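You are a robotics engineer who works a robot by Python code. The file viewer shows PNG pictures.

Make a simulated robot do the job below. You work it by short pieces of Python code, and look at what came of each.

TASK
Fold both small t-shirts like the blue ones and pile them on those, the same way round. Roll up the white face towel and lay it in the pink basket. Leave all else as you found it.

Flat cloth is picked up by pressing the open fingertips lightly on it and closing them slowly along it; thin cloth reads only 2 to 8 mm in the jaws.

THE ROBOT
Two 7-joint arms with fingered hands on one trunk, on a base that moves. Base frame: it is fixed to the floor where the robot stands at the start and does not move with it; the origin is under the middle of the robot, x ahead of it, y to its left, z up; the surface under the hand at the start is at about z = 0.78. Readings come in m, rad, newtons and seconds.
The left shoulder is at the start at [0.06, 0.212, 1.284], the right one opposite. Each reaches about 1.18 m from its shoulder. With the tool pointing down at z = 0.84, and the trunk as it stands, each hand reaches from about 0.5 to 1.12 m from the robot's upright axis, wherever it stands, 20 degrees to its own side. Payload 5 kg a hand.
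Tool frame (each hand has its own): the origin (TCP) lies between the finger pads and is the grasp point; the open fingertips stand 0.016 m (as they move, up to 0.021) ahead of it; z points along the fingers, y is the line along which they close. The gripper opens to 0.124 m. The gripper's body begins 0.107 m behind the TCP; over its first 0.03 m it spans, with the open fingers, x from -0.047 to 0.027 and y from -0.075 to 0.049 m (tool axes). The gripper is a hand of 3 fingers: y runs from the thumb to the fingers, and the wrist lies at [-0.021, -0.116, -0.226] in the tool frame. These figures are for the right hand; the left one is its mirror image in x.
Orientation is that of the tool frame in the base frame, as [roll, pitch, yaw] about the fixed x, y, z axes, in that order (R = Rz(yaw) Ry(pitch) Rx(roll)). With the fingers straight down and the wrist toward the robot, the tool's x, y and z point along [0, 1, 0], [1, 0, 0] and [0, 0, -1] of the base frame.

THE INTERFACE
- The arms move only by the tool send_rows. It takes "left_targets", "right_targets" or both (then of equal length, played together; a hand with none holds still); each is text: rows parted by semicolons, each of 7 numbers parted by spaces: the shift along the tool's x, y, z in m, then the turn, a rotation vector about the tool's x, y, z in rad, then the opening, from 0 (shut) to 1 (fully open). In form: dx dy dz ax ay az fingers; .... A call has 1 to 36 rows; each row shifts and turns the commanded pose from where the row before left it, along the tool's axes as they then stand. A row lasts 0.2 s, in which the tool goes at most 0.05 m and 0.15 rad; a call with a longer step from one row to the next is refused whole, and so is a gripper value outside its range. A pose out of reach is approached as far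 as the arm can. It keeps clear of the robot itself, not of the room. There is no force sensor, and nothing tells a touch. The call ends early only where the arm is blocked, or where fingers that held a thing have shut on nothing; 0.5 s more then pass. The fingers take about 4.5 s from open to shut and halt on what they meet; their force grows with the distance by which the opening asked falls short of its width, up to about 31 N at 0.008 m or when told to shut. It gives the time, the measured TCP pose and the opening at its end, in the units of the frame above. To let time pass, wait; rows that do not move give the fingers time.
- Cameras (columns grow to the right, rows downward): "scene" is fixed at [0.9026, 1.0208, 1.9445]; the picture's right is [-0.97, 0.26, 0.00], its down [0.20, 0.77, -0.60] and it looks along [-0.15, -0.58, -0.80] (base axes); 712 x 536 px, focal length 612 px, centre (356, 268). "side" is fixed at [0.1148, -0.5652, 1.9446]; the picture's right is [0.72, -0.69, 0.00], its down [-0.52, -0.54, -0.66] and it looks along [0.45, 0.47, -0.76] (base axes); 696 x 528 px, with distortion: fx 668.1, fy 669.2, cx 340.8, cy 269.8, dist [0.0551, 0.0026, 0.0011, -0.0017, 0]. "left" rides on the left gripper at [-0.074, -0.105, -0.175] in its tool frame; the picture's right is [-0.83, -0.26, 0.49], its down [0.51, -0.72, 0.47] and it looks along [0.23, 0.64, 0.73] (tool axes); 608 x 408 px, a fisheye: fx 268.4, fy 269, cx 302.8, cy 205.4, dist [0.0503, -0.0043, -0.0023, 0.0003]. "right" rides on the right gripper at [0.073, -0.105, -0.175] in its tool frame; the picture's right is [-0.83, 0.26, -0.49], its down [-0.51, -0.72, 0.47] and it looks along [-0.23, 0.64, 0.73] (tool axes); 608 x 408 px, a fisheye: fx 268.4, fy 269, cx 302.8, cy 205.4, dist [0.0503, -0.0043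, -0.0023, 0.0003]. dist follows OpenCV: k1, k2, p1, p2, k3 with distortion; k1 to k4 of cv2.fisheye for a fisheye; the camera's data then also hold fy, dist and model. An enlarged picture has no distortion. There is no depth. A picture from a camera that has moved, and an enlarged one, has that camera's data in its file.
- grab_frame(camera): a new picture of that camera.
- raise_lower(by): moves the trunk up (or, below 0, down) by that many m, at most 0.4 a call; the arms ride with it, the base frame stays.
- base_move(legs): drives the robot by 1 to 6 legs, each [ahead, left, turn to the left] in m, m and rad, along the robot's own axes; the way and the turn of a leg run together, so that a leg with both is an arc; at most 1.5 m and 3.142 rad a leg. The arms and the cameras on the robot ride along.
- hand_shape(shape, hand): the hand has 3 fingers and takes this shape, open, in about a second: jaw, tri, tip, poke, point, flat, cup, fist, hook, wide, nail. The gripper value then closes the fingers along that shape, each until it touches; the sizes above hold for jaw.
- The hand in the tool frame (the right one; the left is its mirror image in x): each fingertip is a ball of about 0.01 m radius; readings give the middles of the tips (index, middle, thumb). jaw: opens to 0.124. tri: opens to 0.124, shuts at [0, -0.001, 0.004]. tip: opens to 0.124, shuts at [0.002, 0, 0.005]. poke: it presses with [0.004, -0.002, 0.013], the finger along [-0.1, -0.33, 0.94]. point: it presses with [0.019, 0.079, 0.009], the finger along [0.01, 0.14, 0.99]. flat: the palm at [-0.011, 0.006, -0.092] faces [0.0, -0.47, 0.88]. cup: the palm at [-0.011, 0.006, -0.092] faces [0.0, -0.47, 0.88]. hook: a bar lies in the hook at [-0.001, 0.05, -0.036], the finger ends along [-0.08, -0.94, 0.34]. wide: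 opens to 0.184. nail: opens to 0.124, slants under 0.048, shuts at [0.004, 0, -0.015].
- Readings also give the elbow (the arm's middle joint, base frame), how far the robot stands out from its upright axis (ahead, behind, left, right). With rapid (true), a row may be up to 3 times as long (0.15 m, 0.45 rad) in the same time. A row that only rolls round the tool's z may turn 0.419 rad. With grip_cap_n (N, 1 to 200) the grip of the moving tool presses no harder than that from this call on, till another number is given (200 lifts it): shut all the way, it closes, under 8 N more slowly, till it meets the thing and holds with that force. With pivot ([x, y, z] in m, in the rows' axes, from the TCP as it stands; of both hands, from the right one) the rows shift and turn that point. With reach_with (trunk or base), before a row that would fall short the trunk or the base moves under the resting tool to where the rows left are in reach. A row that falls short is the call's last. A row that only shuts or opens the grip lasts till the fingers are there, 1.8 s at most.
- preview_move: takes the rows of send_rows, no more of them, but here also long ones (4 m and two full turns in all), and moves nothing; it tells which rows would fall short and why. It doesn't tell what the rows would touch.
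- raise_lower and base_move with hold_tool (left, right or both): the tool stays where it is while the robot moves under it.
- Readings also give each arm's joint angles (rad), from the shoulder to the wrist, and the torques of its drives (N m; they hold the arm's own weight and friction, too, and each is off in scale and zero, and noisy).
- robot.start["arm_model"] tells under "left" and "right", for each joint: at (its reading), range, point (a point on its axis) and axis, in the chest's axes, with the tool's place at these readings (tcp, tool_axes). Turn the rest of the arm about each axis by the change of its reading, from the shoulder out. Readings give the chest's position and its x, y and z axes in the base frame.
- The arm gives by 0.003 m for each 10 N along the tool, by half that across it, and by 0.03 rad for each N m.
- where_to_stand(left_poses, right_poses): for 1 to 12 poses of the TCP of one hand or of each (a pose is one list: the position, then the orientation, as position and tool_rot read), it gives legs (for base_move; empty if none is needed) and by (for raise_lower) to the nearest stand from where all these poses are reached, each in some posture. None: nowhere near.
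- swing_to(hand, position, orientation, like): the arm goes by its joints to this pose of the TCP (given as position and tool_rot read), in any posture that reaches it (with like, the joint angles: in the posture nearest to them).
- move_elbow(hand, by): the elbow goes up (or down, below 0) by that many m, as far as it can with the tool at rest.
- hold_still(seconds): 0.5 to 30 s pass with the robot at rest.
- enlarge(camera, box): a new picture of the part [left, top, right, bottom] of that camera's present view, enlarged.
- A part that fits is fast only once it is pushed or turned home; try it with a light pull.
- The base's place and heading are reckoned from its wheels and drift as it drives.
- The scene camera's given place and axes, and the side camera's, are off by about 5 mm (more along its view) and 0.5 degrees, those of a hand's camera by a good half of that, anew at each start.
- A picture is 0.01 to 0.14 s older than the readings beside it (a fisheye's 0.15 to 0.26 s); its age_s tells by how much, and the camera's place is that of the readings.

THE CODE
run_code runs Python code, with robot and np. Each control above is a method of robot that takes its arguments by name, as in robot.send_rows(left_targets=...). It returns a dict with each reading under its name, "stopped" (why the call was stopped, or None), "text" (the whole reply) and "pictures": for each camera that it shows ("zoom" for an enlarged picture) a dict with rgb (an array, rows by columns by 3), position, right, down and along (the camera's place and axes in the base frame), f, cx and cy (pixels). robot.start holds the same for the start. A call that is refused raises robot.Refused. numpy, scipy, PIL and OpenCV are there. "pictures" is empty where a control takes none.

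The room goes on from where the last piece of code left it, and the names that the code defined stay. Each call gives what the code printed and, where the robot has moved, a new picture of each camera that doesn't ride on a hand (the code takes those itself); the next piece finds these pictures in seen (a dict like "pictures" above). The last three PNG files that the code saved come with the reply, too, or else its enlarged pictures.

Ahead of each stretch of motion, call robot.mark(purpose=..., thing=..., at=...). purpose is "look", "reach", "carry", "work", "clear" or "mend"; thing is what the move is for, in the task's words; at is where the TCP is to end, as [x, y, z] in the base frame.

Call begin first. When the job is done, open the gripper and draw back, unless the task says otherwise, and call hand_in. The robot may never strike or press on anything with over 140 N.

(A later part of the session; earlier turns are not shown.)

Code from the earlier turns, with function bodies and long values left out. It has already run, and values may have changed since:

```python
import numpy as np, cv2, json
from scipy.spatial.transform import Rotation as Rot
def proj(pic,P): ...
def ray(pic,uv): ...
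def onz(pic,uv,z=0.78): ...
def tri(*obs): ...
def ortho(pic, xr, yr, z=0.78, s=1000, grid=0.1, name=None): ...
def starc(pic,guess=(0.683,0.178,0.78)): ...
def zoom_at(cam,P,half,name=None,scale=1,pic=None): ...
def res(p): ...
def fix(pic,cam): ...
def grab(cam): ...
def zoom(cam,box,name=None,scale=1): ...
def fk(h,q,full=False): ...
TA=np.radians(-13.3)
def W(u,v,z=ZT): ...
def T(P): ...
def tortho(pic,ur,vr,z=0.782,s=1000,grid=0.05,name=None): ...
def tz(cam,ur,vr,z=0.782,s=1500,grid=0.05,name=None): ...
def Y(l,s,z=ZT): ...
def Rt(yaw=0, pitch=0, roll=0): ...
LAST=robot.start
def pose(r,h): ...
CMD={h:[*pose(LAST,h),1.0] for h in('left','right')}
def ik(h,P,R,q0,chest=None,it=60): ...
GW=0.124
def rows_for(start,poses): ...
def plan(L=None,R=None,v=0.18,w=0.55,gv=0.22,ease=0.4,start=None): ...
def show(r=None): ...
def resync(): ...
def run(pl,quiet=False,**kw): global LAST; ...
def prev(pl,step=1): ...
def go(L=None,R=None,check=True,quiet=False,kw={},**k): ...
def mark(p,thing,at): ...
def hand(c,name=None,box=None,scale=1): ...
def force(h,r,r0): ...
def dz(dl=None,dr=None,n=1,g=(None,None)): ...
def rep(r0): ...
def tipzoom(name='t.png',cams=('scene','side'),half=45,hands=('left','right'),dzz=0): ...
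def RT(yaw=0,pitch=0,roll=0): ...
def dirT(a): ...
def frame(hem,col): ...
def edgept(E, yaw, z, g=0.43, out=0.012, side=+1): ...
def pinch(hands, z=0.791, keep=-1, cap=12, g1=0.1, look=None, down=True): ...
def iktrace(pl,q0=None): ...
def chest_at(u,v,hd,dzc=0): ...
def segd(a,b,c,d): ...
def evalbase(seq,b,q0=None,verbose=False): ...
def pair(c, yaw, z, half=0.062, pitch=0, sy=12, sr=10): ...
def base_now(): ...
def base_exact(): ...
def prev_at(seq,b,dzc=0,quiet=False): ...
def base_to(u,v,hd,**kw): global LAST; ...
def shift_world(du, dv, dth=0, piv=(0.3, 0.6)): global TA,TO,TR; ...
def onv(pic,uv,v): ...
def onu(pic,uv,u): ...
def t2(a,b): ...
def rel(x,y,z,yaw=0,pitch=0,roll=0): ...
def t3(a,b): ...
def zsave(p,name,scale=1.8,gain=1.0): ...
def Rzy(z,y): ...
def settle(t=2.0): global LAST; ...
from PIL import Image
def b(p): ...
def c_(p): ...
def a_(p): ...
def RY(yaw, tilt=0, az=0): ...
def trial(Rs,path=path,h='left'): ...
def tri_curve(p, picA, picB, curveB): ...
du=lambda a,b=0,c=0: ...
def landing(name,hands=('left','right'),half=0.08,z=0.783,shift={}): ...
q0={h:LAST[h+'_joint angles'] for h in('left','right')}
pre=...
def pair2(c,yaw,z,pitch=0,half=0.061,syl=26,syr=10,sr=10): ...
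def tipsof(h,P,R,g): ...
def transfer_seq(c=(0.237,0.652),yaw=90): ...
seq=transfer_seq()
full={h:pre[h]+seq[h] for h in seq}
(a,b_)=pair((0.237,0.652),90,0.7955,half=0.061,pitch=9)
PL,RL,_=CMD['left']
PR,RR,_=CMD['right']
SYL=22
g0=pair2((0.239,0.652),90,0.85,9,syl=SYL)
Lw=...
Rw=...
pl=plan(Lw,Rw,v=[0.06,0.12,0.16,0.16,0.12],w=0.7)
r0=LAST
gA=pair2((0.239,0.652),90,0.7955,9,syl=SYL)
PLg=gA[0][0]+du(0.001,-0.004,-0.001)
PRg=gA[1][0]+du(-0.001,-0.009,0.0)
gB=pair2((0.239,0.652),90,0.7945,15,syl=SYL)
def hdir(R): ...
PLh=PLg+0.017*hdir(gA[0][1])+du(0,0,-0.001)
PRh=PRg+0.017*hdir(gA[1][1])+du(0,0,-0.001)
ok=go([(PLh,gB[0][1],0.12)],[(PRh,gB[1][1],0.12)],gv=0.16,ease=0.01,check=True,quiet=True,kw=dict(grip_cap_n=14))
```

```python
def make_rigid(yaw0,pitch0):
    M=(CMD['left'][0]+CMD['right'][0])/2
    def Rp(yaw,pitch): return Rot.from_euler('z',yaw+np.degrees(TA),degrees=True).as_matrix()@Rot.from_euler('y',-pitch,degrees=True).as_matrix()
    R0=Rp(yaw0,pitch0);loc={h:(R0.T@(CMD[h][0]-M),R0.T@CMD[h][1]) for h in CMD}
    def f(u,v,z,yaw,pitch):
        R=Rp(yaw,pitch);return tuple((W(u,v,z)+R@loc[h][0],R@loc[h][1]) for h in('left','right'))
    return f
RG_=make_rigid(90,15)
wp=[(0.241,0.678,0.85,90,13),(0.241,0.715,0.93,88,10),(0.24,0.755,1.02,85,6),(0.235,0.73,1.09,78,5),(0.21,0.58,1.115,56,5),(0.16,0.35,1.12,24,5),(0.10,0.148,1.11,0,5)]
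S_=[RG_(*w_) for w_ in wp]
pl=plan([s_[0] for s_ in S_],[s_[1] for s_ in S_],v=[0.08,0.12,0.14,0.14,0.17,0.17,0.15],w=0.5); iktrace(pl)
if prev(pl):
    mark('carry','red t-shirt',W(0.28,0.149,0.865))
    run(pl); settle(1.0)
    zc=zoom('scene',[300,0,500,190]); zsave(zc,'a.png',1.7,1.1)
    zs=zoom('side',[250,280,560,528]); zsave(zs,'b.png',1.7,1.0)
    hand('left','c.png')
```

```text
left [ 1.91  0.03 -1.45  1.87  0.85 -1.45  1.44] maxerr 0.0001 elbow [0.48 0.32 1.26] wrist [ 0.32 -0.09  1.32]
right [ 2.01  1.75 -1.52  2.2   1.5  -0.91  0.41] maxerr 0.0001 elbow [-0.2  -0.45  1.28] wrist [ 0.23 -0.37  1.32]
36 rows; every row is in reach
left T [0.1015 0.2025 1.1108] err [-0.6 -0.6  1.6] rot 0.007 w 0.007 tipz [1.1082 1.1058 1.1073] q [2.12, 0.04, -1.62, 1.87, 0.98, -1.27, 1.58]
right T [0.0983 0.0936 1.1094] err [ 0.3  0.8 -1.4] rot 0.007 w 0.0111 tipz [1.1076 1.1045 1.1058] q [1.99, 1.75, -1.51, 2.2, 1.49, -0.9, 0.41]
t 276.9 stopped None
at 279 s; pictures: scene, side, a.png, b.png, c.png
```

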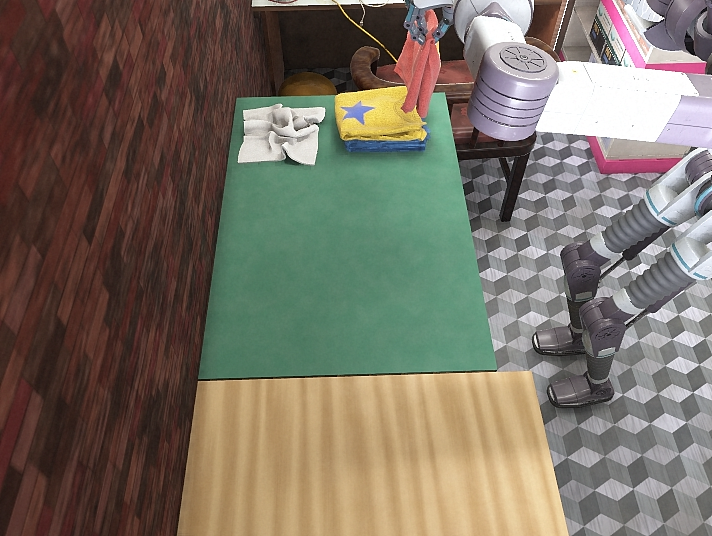

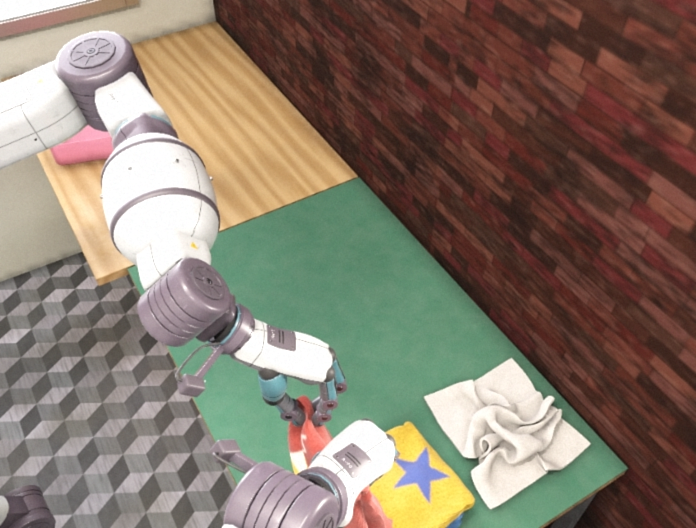

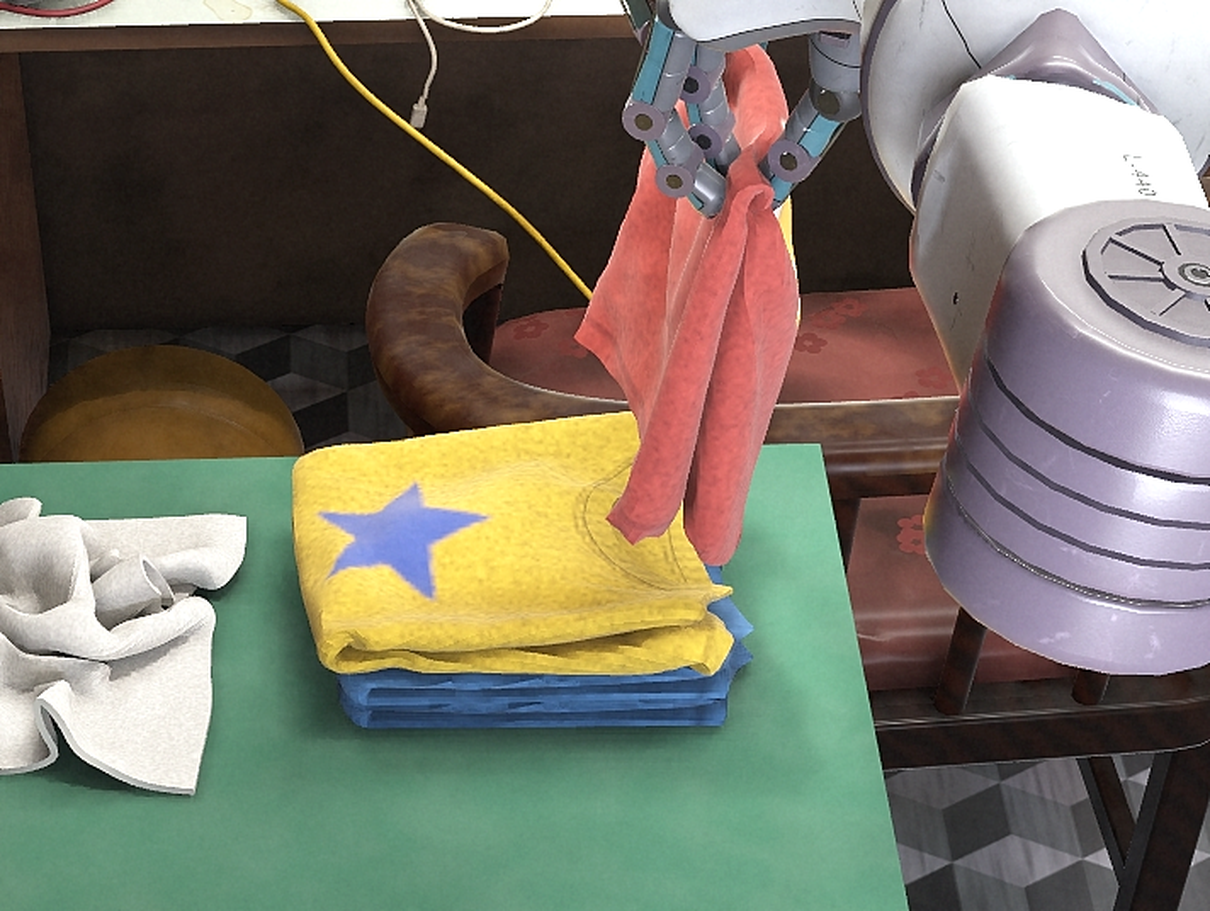

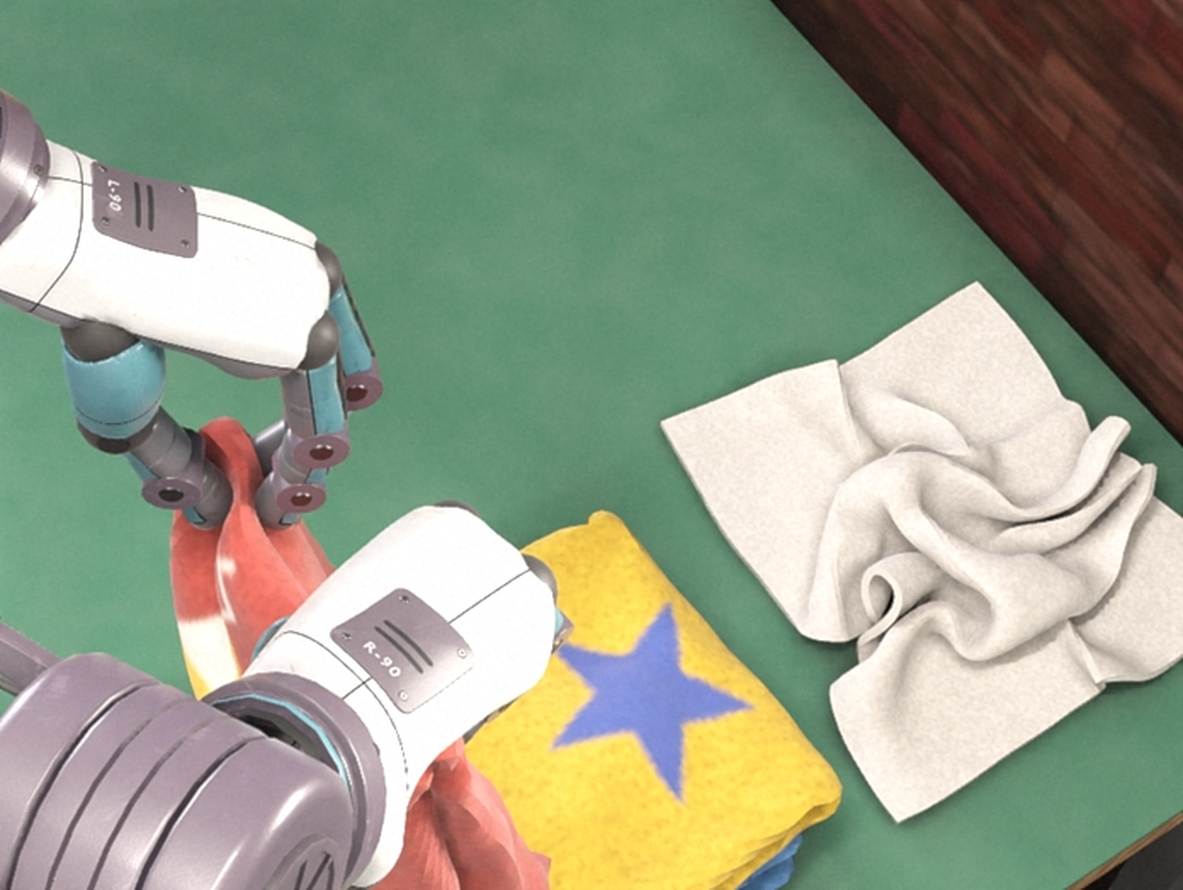

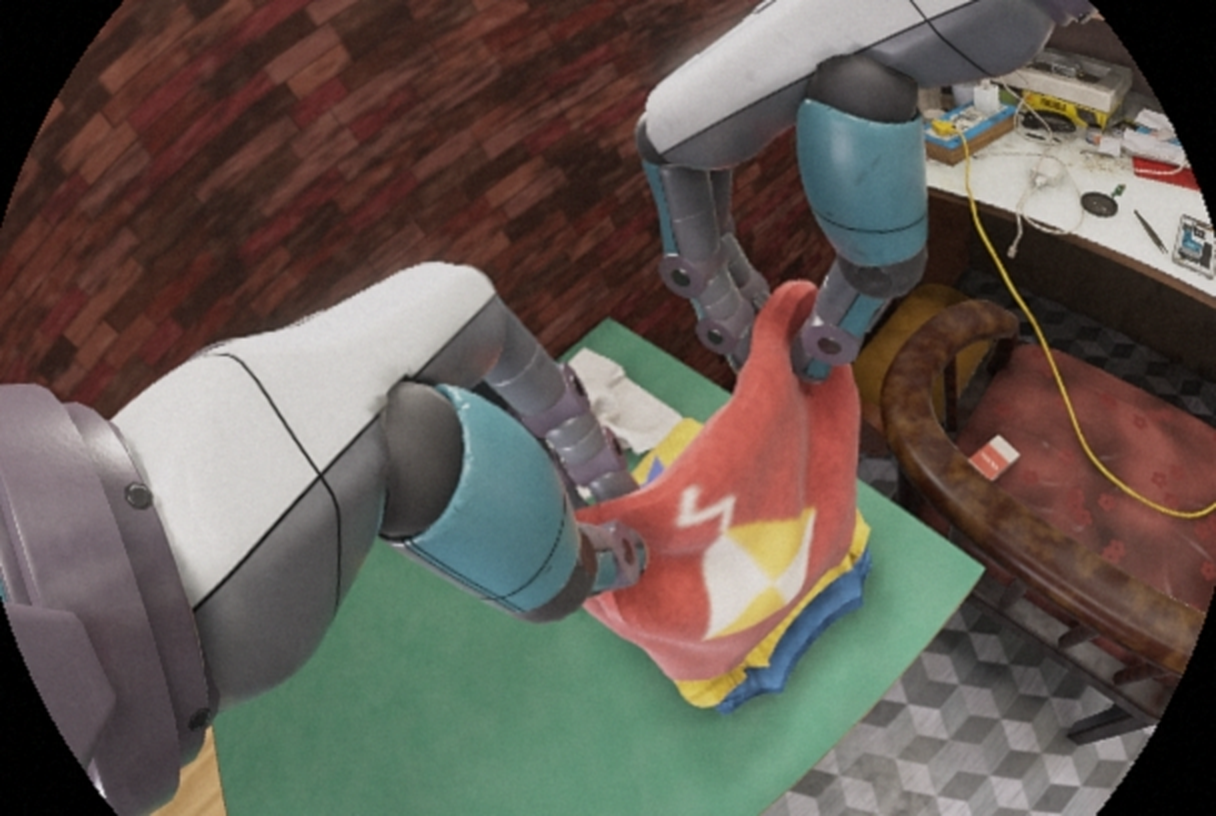

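```python
for n,p,v in [('collar half L',(715,565),0.235),('hem half L',(632,542),0.235),('hem half L2',(608,517),0.225),('hem R',(577,340),0.07),('yel near L top',(730,592),0.235),('yel near L',(712,672),0.25),('yel far L top',(330,635),0.245),('yel far R',(300,458),0.06),('yel near R',(632,412),0.06),('blue near L',(725,725),0.245),('blue far L',(345,725),0.245)]:
    print(n,onv(zc,np.array(p)/1.7,v).round(3))
zr_=hand('right','a.png')
```

```text
collar half L [0.098 0.235 0.883]
hem half L [0.145 0.235 0.9  ]
hem half L2 [0.158 0.225 0.91 ]
hem R [0.164 0.07  0.912]
yel near L top [0.088 0.235 0.864]
yel near L [0.096 0.25  0.819]
yel far L top [0.311 0.245 0.849]
yel far R [0.327 0.06  0.827]
yel near R [0.128 0.06  0.854]
blue near L [0.085 0.245 0.774]
blue far L [0.304 0.245 0.782]
at 279 s; pictures: a.png
```

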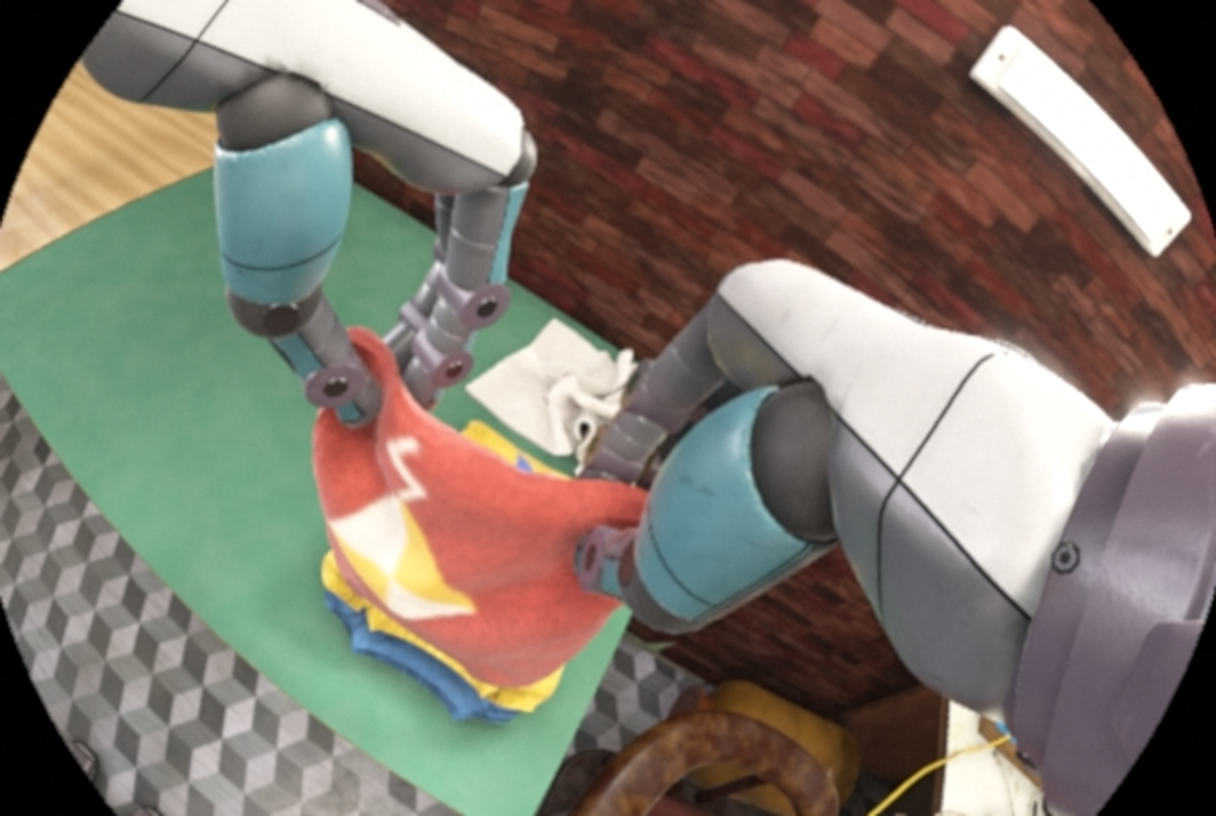

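```python
wp=[(0.052,0.147,1.092,0,5),(0.036,0.147,1.06,0,5),(0.08,0.147,1.048,0,0),(0.14,0.147,1.023,0,-6),(0.198,0.147,0.977,0,-14),(0.248,0.147,0.92,0,-23),(0.272,0.147,0.874,0,-29)]
S_=[RG_(*w_) for w_ in wp]
pl=plan([s_[0] for s_ in S_],[s_[1] for s_ in S_],v=[0.08,0.06,0.08,0.1,0.1,0.1,0.08],w=0.5); iktrace(pl)
if prev(pl):
    run(pl)
    zc=zoom('scene',[310,40,470,170]); zsave(zc,'a.png',1.7,1.1)
    hand('left','b.png'); hand('right','c.png')
```

```text
left [ 1.73 -0.15 -1.61  0.88  1.55 -1.09  0.72] maxerr 0.0002 elbow [0.44 0.24 1.18] wrist [ 0.62 -0.16  1.1 ]
right [ 1.79  1.08 -1.67  1.33  1.77 -1.12  0.18] maxerr 0.0001 elbow [ 0.11 -0.44  1.24] wrist [ 0.53 -0.44  1.12]
26 rows; every row is in reach
left T [0.2739 0.2028 0.8743] err [0.9 0.3 2. ] rot 0.005 w 0.007 tipz [0.8672 0.8603 0.8778] q [1.73, -0.15, -1.6, 0.88, 1.54, -1.09, 0.72]
right T [0.2712 0.0918 0.8751] err [ 0.3  0.  -0.6] rot 0.006 w 0.0108 tipz [0.8679 0.8611 0.8787] q [1.79, 1.08, -1.68, 1.33, 1.77, -1.11, 0.17]
t 284.4 stopped None
at 285 s; pictures: scene, side, a.png, b.png, c.png
```

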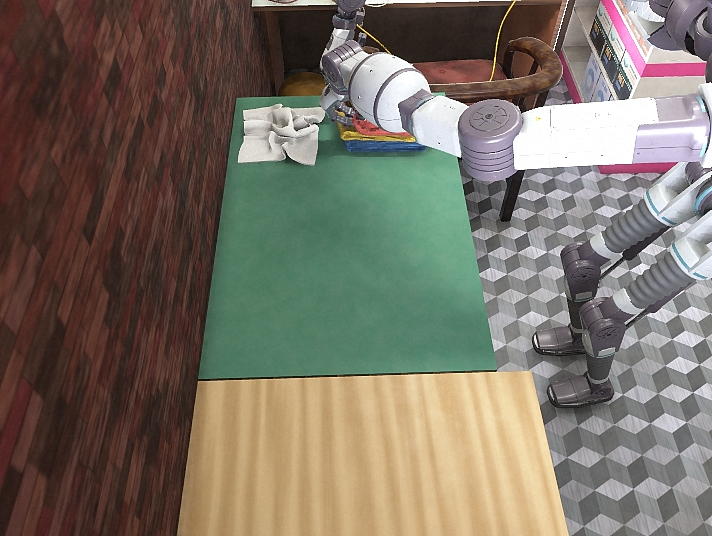

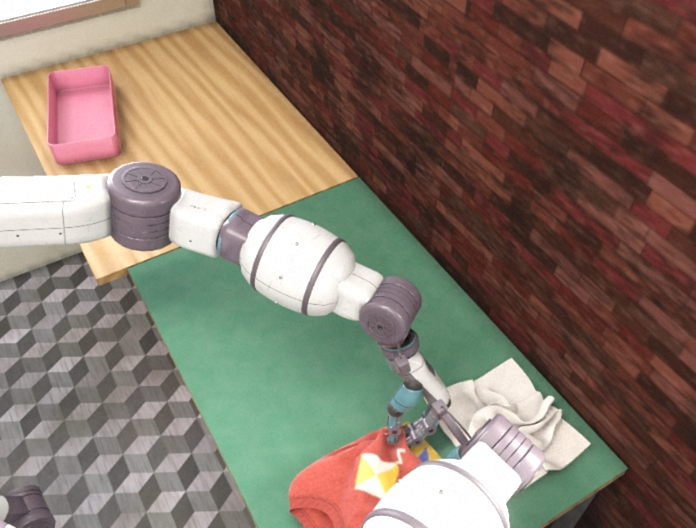

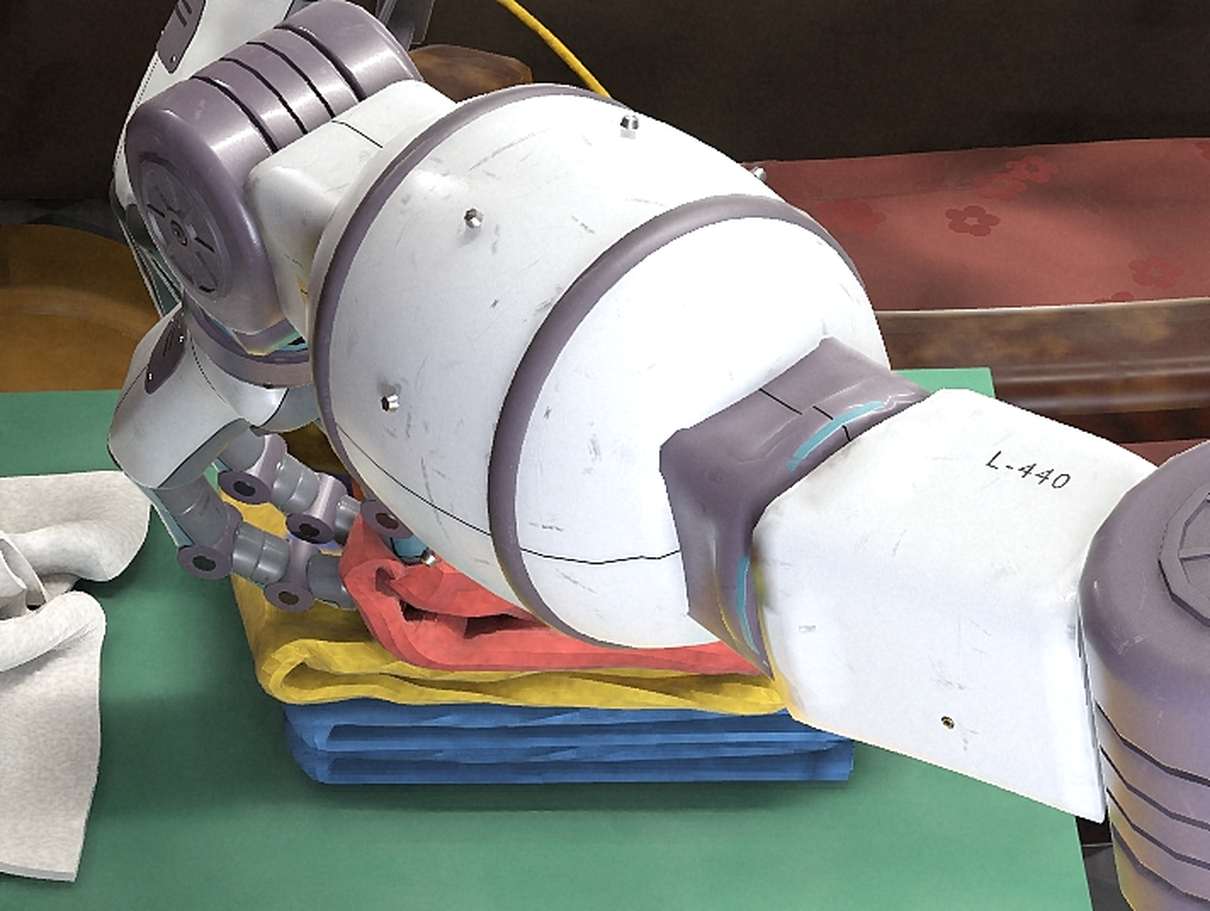

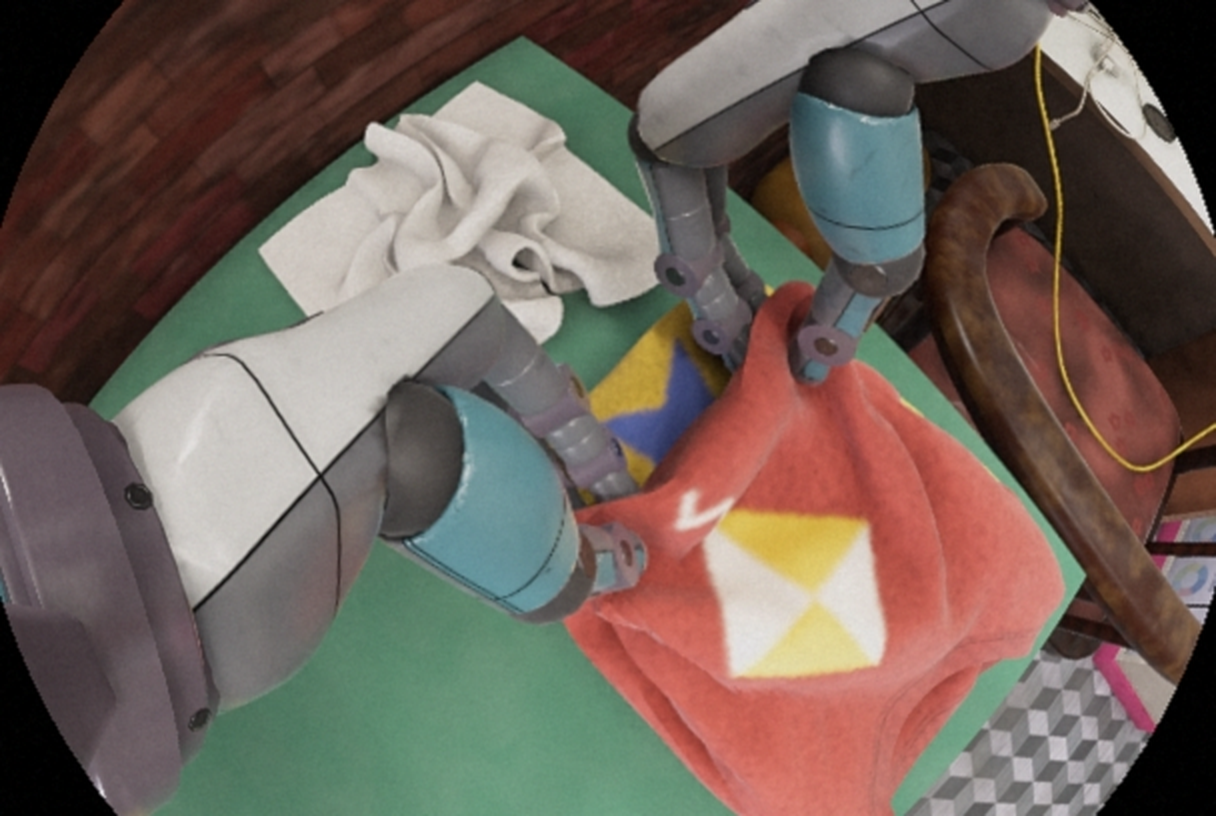

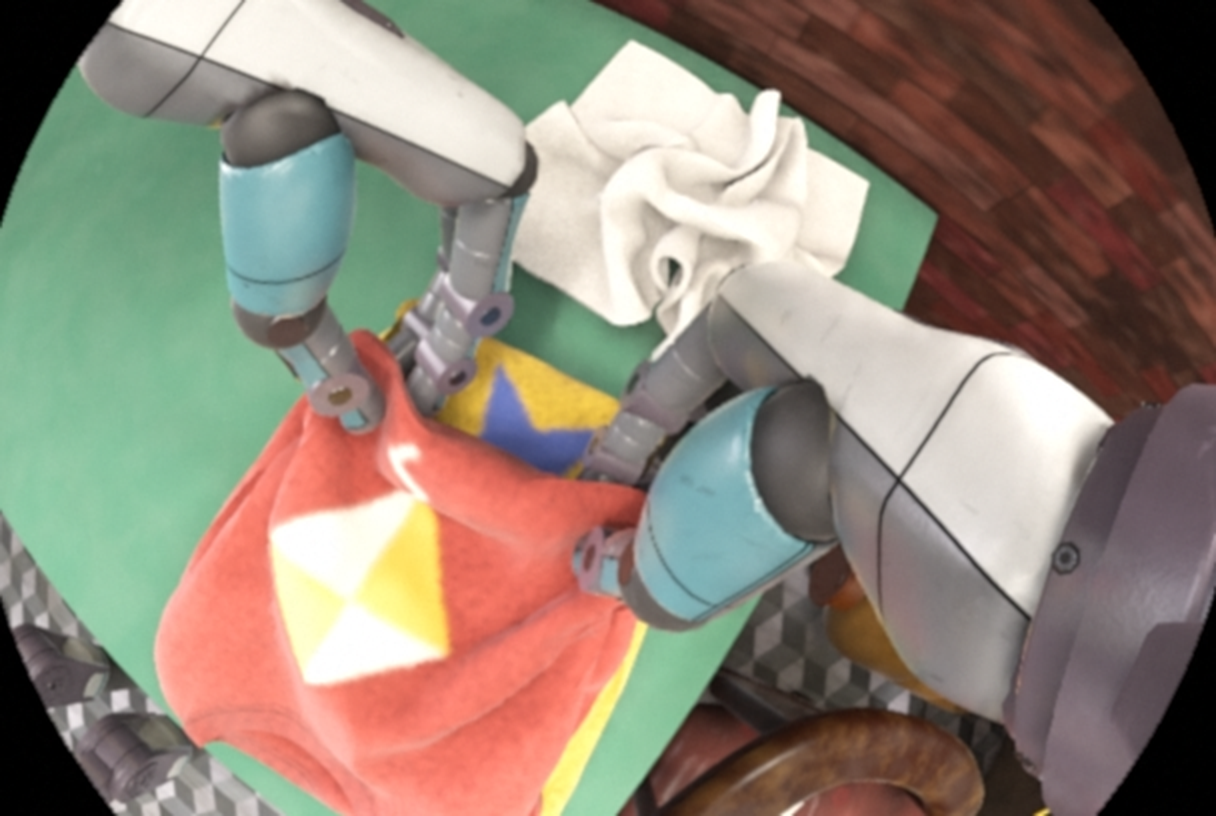

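```python
pL=grab('left');pR=grab('right')
ims=[]
for p in (pL,pR):
    tortho(p,(0.0,0.36),(0.0,0.30),0.865,2200,0.02,'tmp.png');ims.append(np.array(Image.open('tmp.png').convert('RGB')))
Image.fromarray(np.hstack(ims)).save('a.png')
zs=zoom('side',[270,410,440,528]); zsave(zs,'b.png',1.6,1.0)
for n,(a,b_) in dict(collarR=((1030,655),(345,812)),collarL=((893,806),(203,745))).items():
    Q,e=tri((pL,np.array(a)/2),(pR,np.array(b_)/2));print(n,T(Q).round(3),np.round(e,4))
```

```text
collarR [0.116 0.118 0.907] [0.0051 0.0051]
collarL [0.065 0.196 0.852] [0.0043 0.0043]
at 290 s; pictures: tmp.png, a.png, b.png
```

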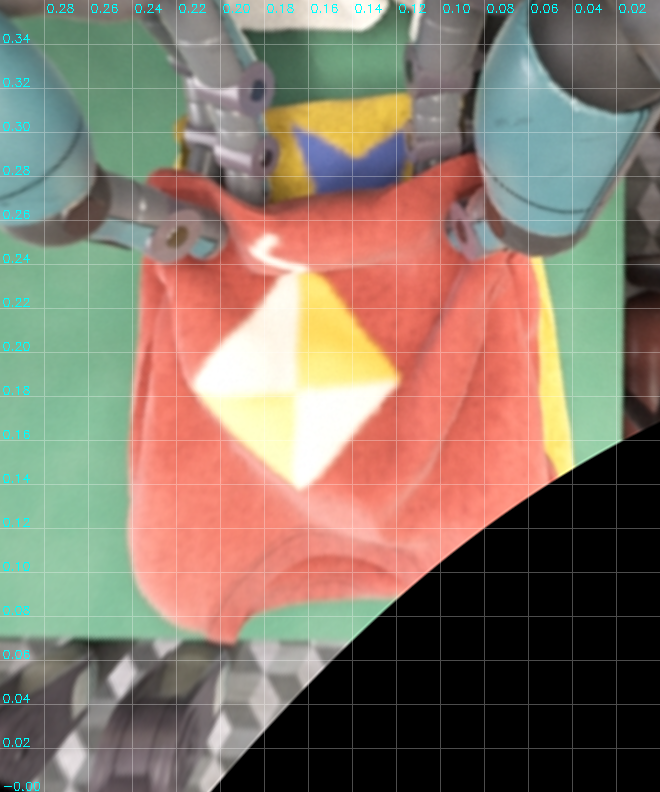

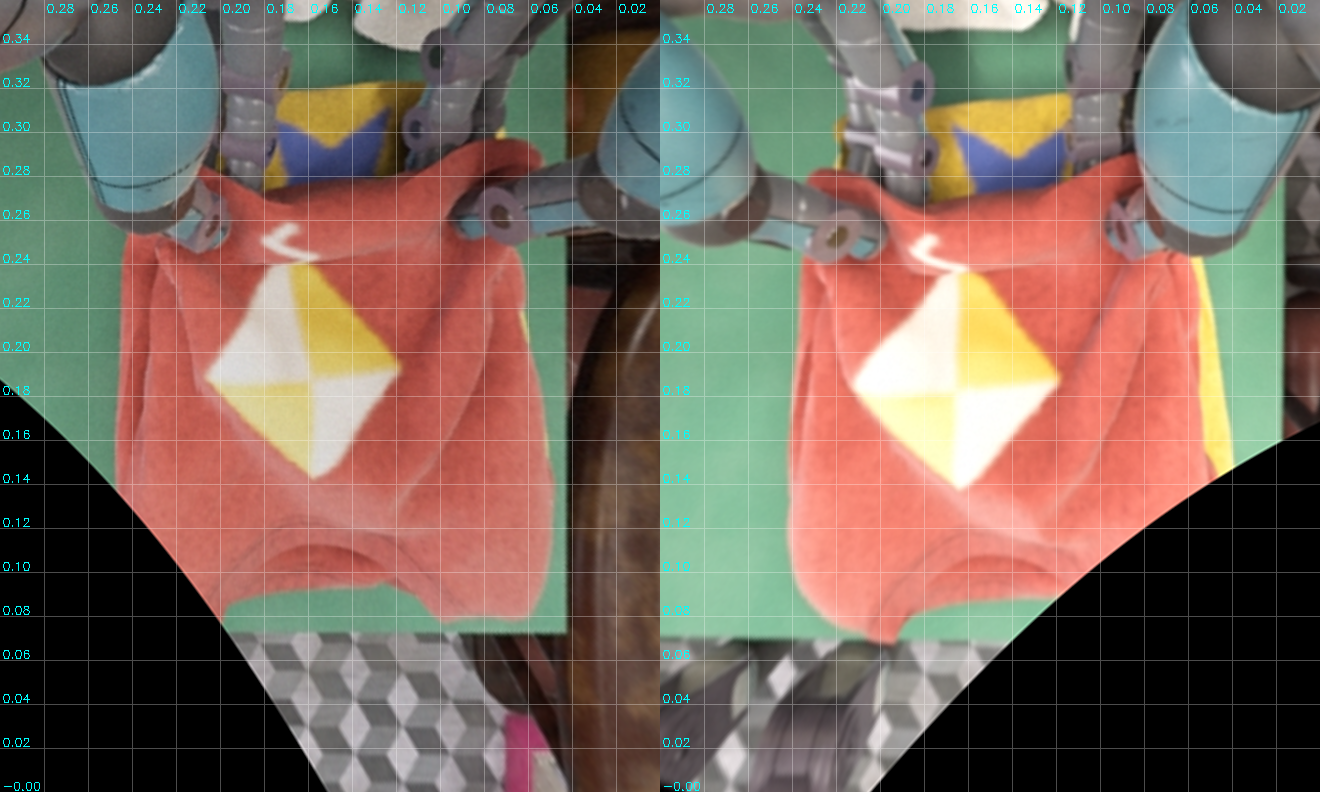

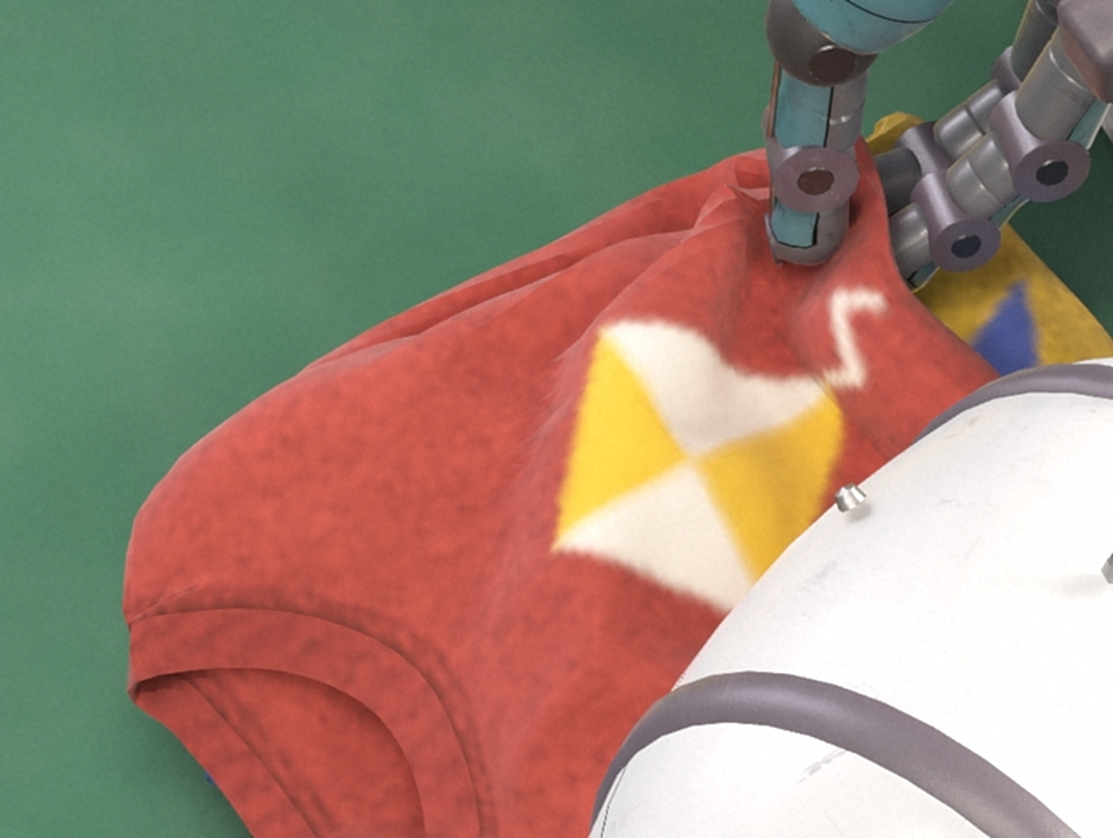

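```python
zt1=zoom_at('left',W(0.48,0.17,0.79),62,pic=pL); zsave(zt1,'a.png',1.7,1.15)
zt2=zoom_at('right',W(0.48,0.17,0.79),62,pic=pR); zsave(zt2,'b.png',1.7,0.85)
zt3=tz('scene',(0.30,0.66),(-0.02,0.36),0.783,2800,0.02,name='c.png')
```

```text
at 294 s; pictures: a.png, b.png, c.png
```

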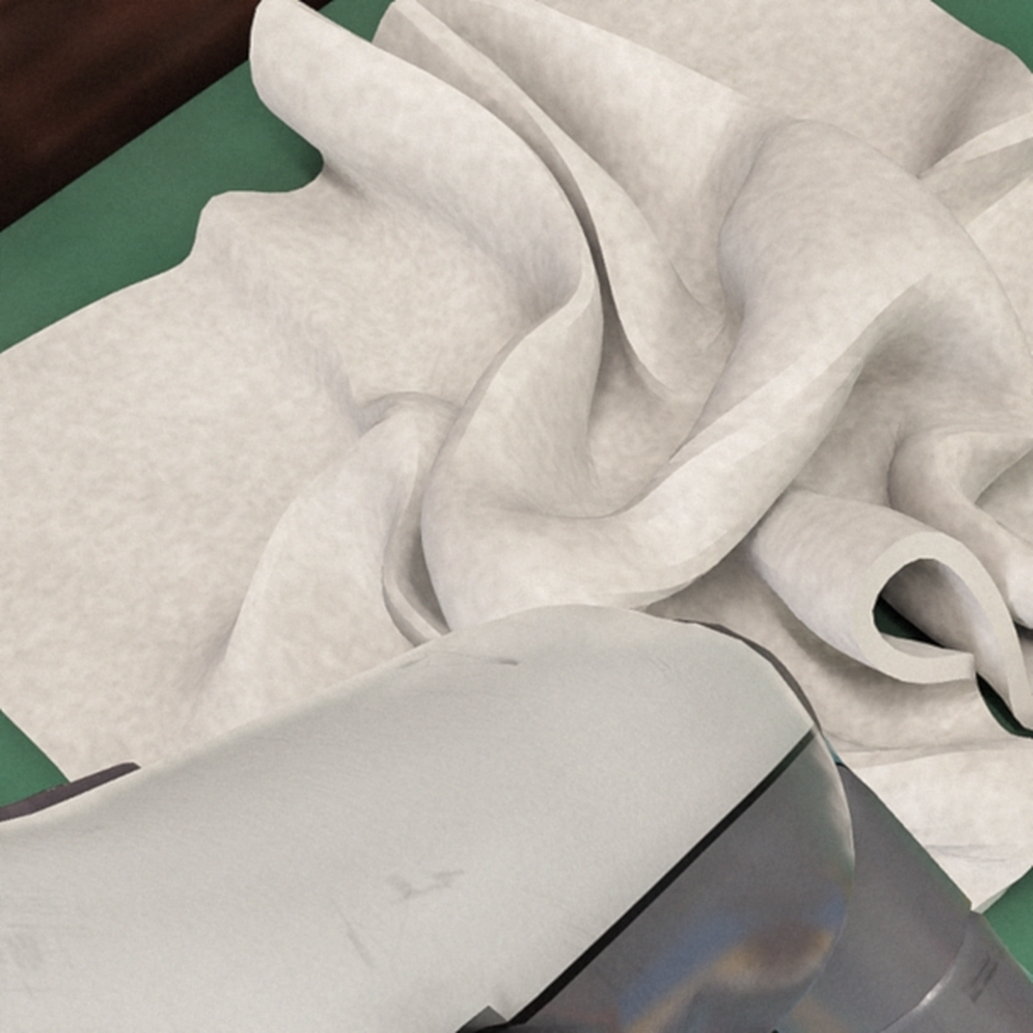

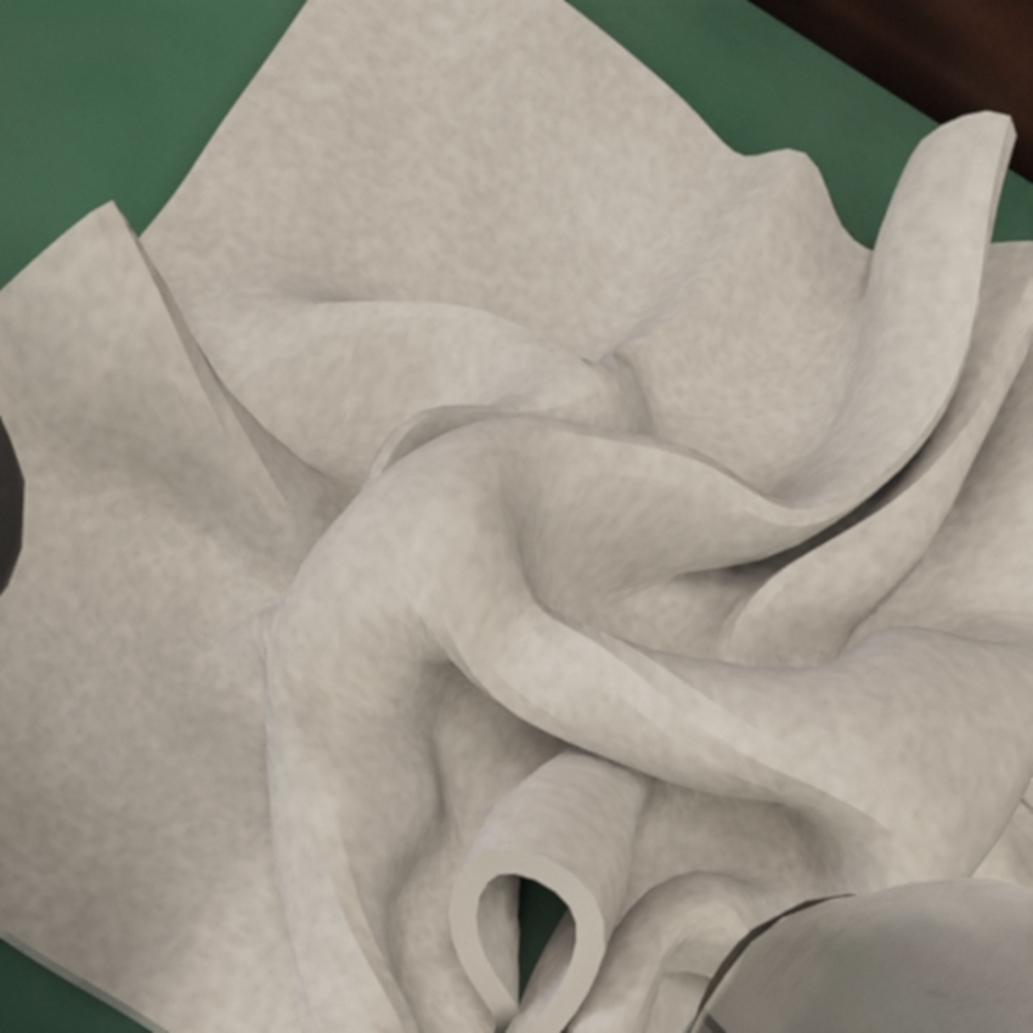

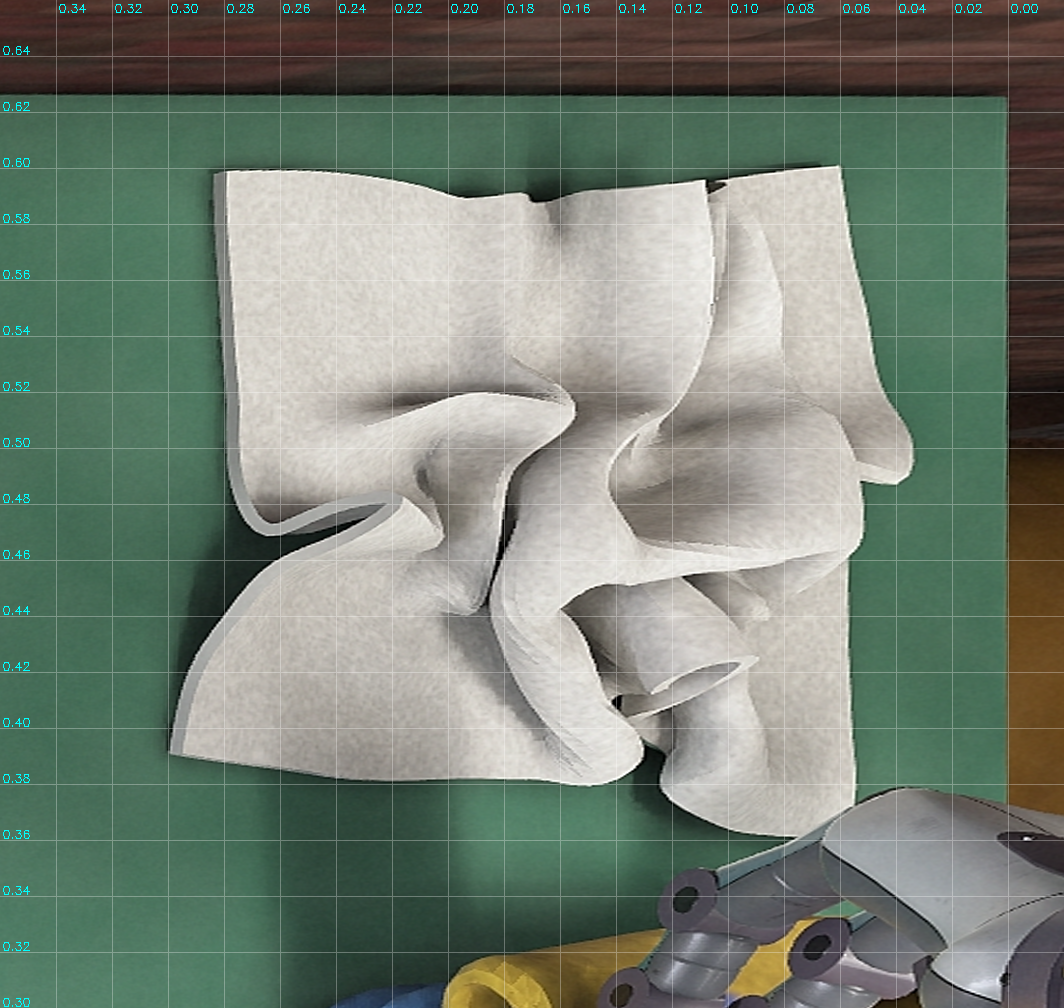

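```python
RLt=RT(-92,3,-10); RRt=RT(-70,3,-10)
PLt=edgept((0.570,0.283),-92,0.791,0.40,0.012,-1); PRt=edgept((0.407,0.296),-70,0.791,0.40,0.012,-1)
print(T(PLt),T(PRt)); print(tipsof('left',PLt,RLt,0.4).round(4),tipsof('right',PRt,RRt,0.4).round(4))
up=lambda P,z:np.r_[P[:2],z]
q0={h:LAST[h+'_joint angles'] for h in('left','right')}
seq={'left':[(W(0.36,0.22,0.95),RT(-30,-10,5)),(W(0.5,0.27,0.93),RT(-70,0,-5)),(up(PLt,0.85),RLt),(PLt,RLt),(up(PLt,0.95),RLt),(W(0.52,0.45,1.12),RT(-60,10,-5)),(W(0.46,0.66,1.16),RT(0,20,0)),(W(0.3,0.66,1.02),RT(0,20,0)),(W(0.08,0.66,0.82),RT(0,20,0)),(W(0.14,0.66,0.81),RT(0,-40,0))],
     'right':[(W(0.34,0.09,0.95),RT(-5,-10,-10)),(W(0.38,0.19,0.93),RT(-45,0,-10)),(up(PRt,0.85),RRt),(PRt,RRt),(up(PRt,0.95),RRt),(W(0.36,0.33,1.12),RT(-40,10,-5)),(W(0.46,0.43,1.16),RT(15,20,0)),(W(0.3,0.43,1.02),RT(15,20,0)),(W(0.08,0.43,0.82),RT(15,20,0)),(W(0.14,0.43,0.81),RT(15,-40,0))]}
print(evalbase(seq,(-0.47,0.521,2.7),q0,verbose=True)); prev_at(seq,(-0.47,0.521,2.7))
```

```text
[0.56920429 0.26021389 0.791     ] [0.41479806 0.27457501 0.791     ]
[[0.5605 0.2249 0.7865]
 [0.5841 0.2243 0.7906]
 [0.571  0.2952 0.7857]] [[0.4356 0.2444 0.7894]
 [0.4135 0.2362 0.7852]
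 [0.4034 0.3077 0.7857]]
left 0 [ 1.88 -0.16 -1.66  0.88  1.37 -1.01  0.57] 0.0000 elbowT [0.05 0.64 1.24]
left 1 [ 1.81 -0.35 -1.52  0.16  1.9  -0.89 -0.96] 0.0294 elbowT [0.02 0.56 1.22]
left 2 [ 1.54 -0.31 -0.4   0.4   0.83 -0.99 -1.4 ] 0.1136 elbowT [0.02 0.58 1.19]
left 3 [ 1.48 -0.31 -0.38  0.4   0.79 -0.94 -1.44] 0.1253 elbowT [0.02 0.58 1.16]
left 4 [ 1.65 -0.31 -0.44  0.4   0.89 -1.07 -1.33] 0.1000 elbowT [0.03 0.58 1.24]
left 5 [ 1.65 -0.13 -0.28  0.78  0.75 -1.34 -0.74] 0.0000 elbowT [0.04 0.69 1.17]
left 6 [ 1.31  0.06 -0.25  1.58  0.07 -1.48  0.22] 0.0000 elbowT [-0.02  0.77  1.02]
left 7 [ 0.88  0.13 -0.27  2.04  0.01 -1.49  0.27] 0.0001 elbowT [-0.17  0.8   0.88]
left 8 [ 0.2   0.24 -0.32  2.33 -0.19 -1.12  0.4 ] 0.0000 elbowT [-0.48  0.84  0.82]
left 9 [ 1.    0.42 -0.67  1.71  0.75 -1.96  0.68] 0.0000 elbowT [-0.15  0.92  0.93]
right 0 [ 1.9   1.15 -1.69  1.5   1.44 -0.91  0.61] 0.0000 elbowT [-0.16 -0.1   1.26]
right 1 [ 1.88  0.95 -1.73  1.66  0.81 -1.24  1.81] 0.0000 elbowT [-0.08 -0.04  1.25]
right 2 [ 1.77  0.62 -1.73  1.4   0.77 -1.53  2.25] 0.0001 elbowT [0.01 0.08 1.2 ]
right 3 [ 1.71  0.59 -1.75  1.32  0.73 -1.46  2.28] 0.0000 elbowT [0.01 0.1  1.17]
right 4 [ 1.88  0.67 -1.69  1.48  0.84 -1.63  2.19] 0.0000 elbowT [0.01 0.06 1.24]
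right 5 [ 2.12  0.77 -1.68  1.82  0.85 -1.63  1.8 ] 0.0000 elbowT [-0.02  0.02  1.33]
right 6 [ 2.14  0.74 -1.71  1.61  0.92 -0.82  0.98] 0.0000 elbowT [-0.01  0.03  1.34]
right 7 [ 1.96  0.92 -1.76  2.06  0.48 -0.95  1.36] 0.0001 elbowT [-0.06 -0.03  1.27]
right 8 [ 1.52  0.98 -1.92  2.34 -0.2  -1.19  1.69] 0.0000 elbowT [-0.12 -0.05  1.15]
right 9 [ 1.88  0.66 -1.94  1.73  1.47 -1.2   0.89] 0.0001 elbowT [0.01 0.07 1.24]
(np.float64(0.1253), np.float64(0.05), np.float64(0.109))
(-0.47, 0.521, 2.7) left hand would fall short: row 2, 3, 4, 5, 6 (row 2: joint 2 at its end (1 is at the shoulder); short by 0.047 m and 0.227 rad; another posture of the arm reaches the last pose; with reach_with the robot looks for a place from which the rows are in reach) | right hand would fall short: row 3, 4, 5, 6 (row 3: the arm would meet the other arm; short by 0.072 m and 0.262 rad; the last pose is in reach with the trunk mo
at 295 s; pictures: scene, side
```

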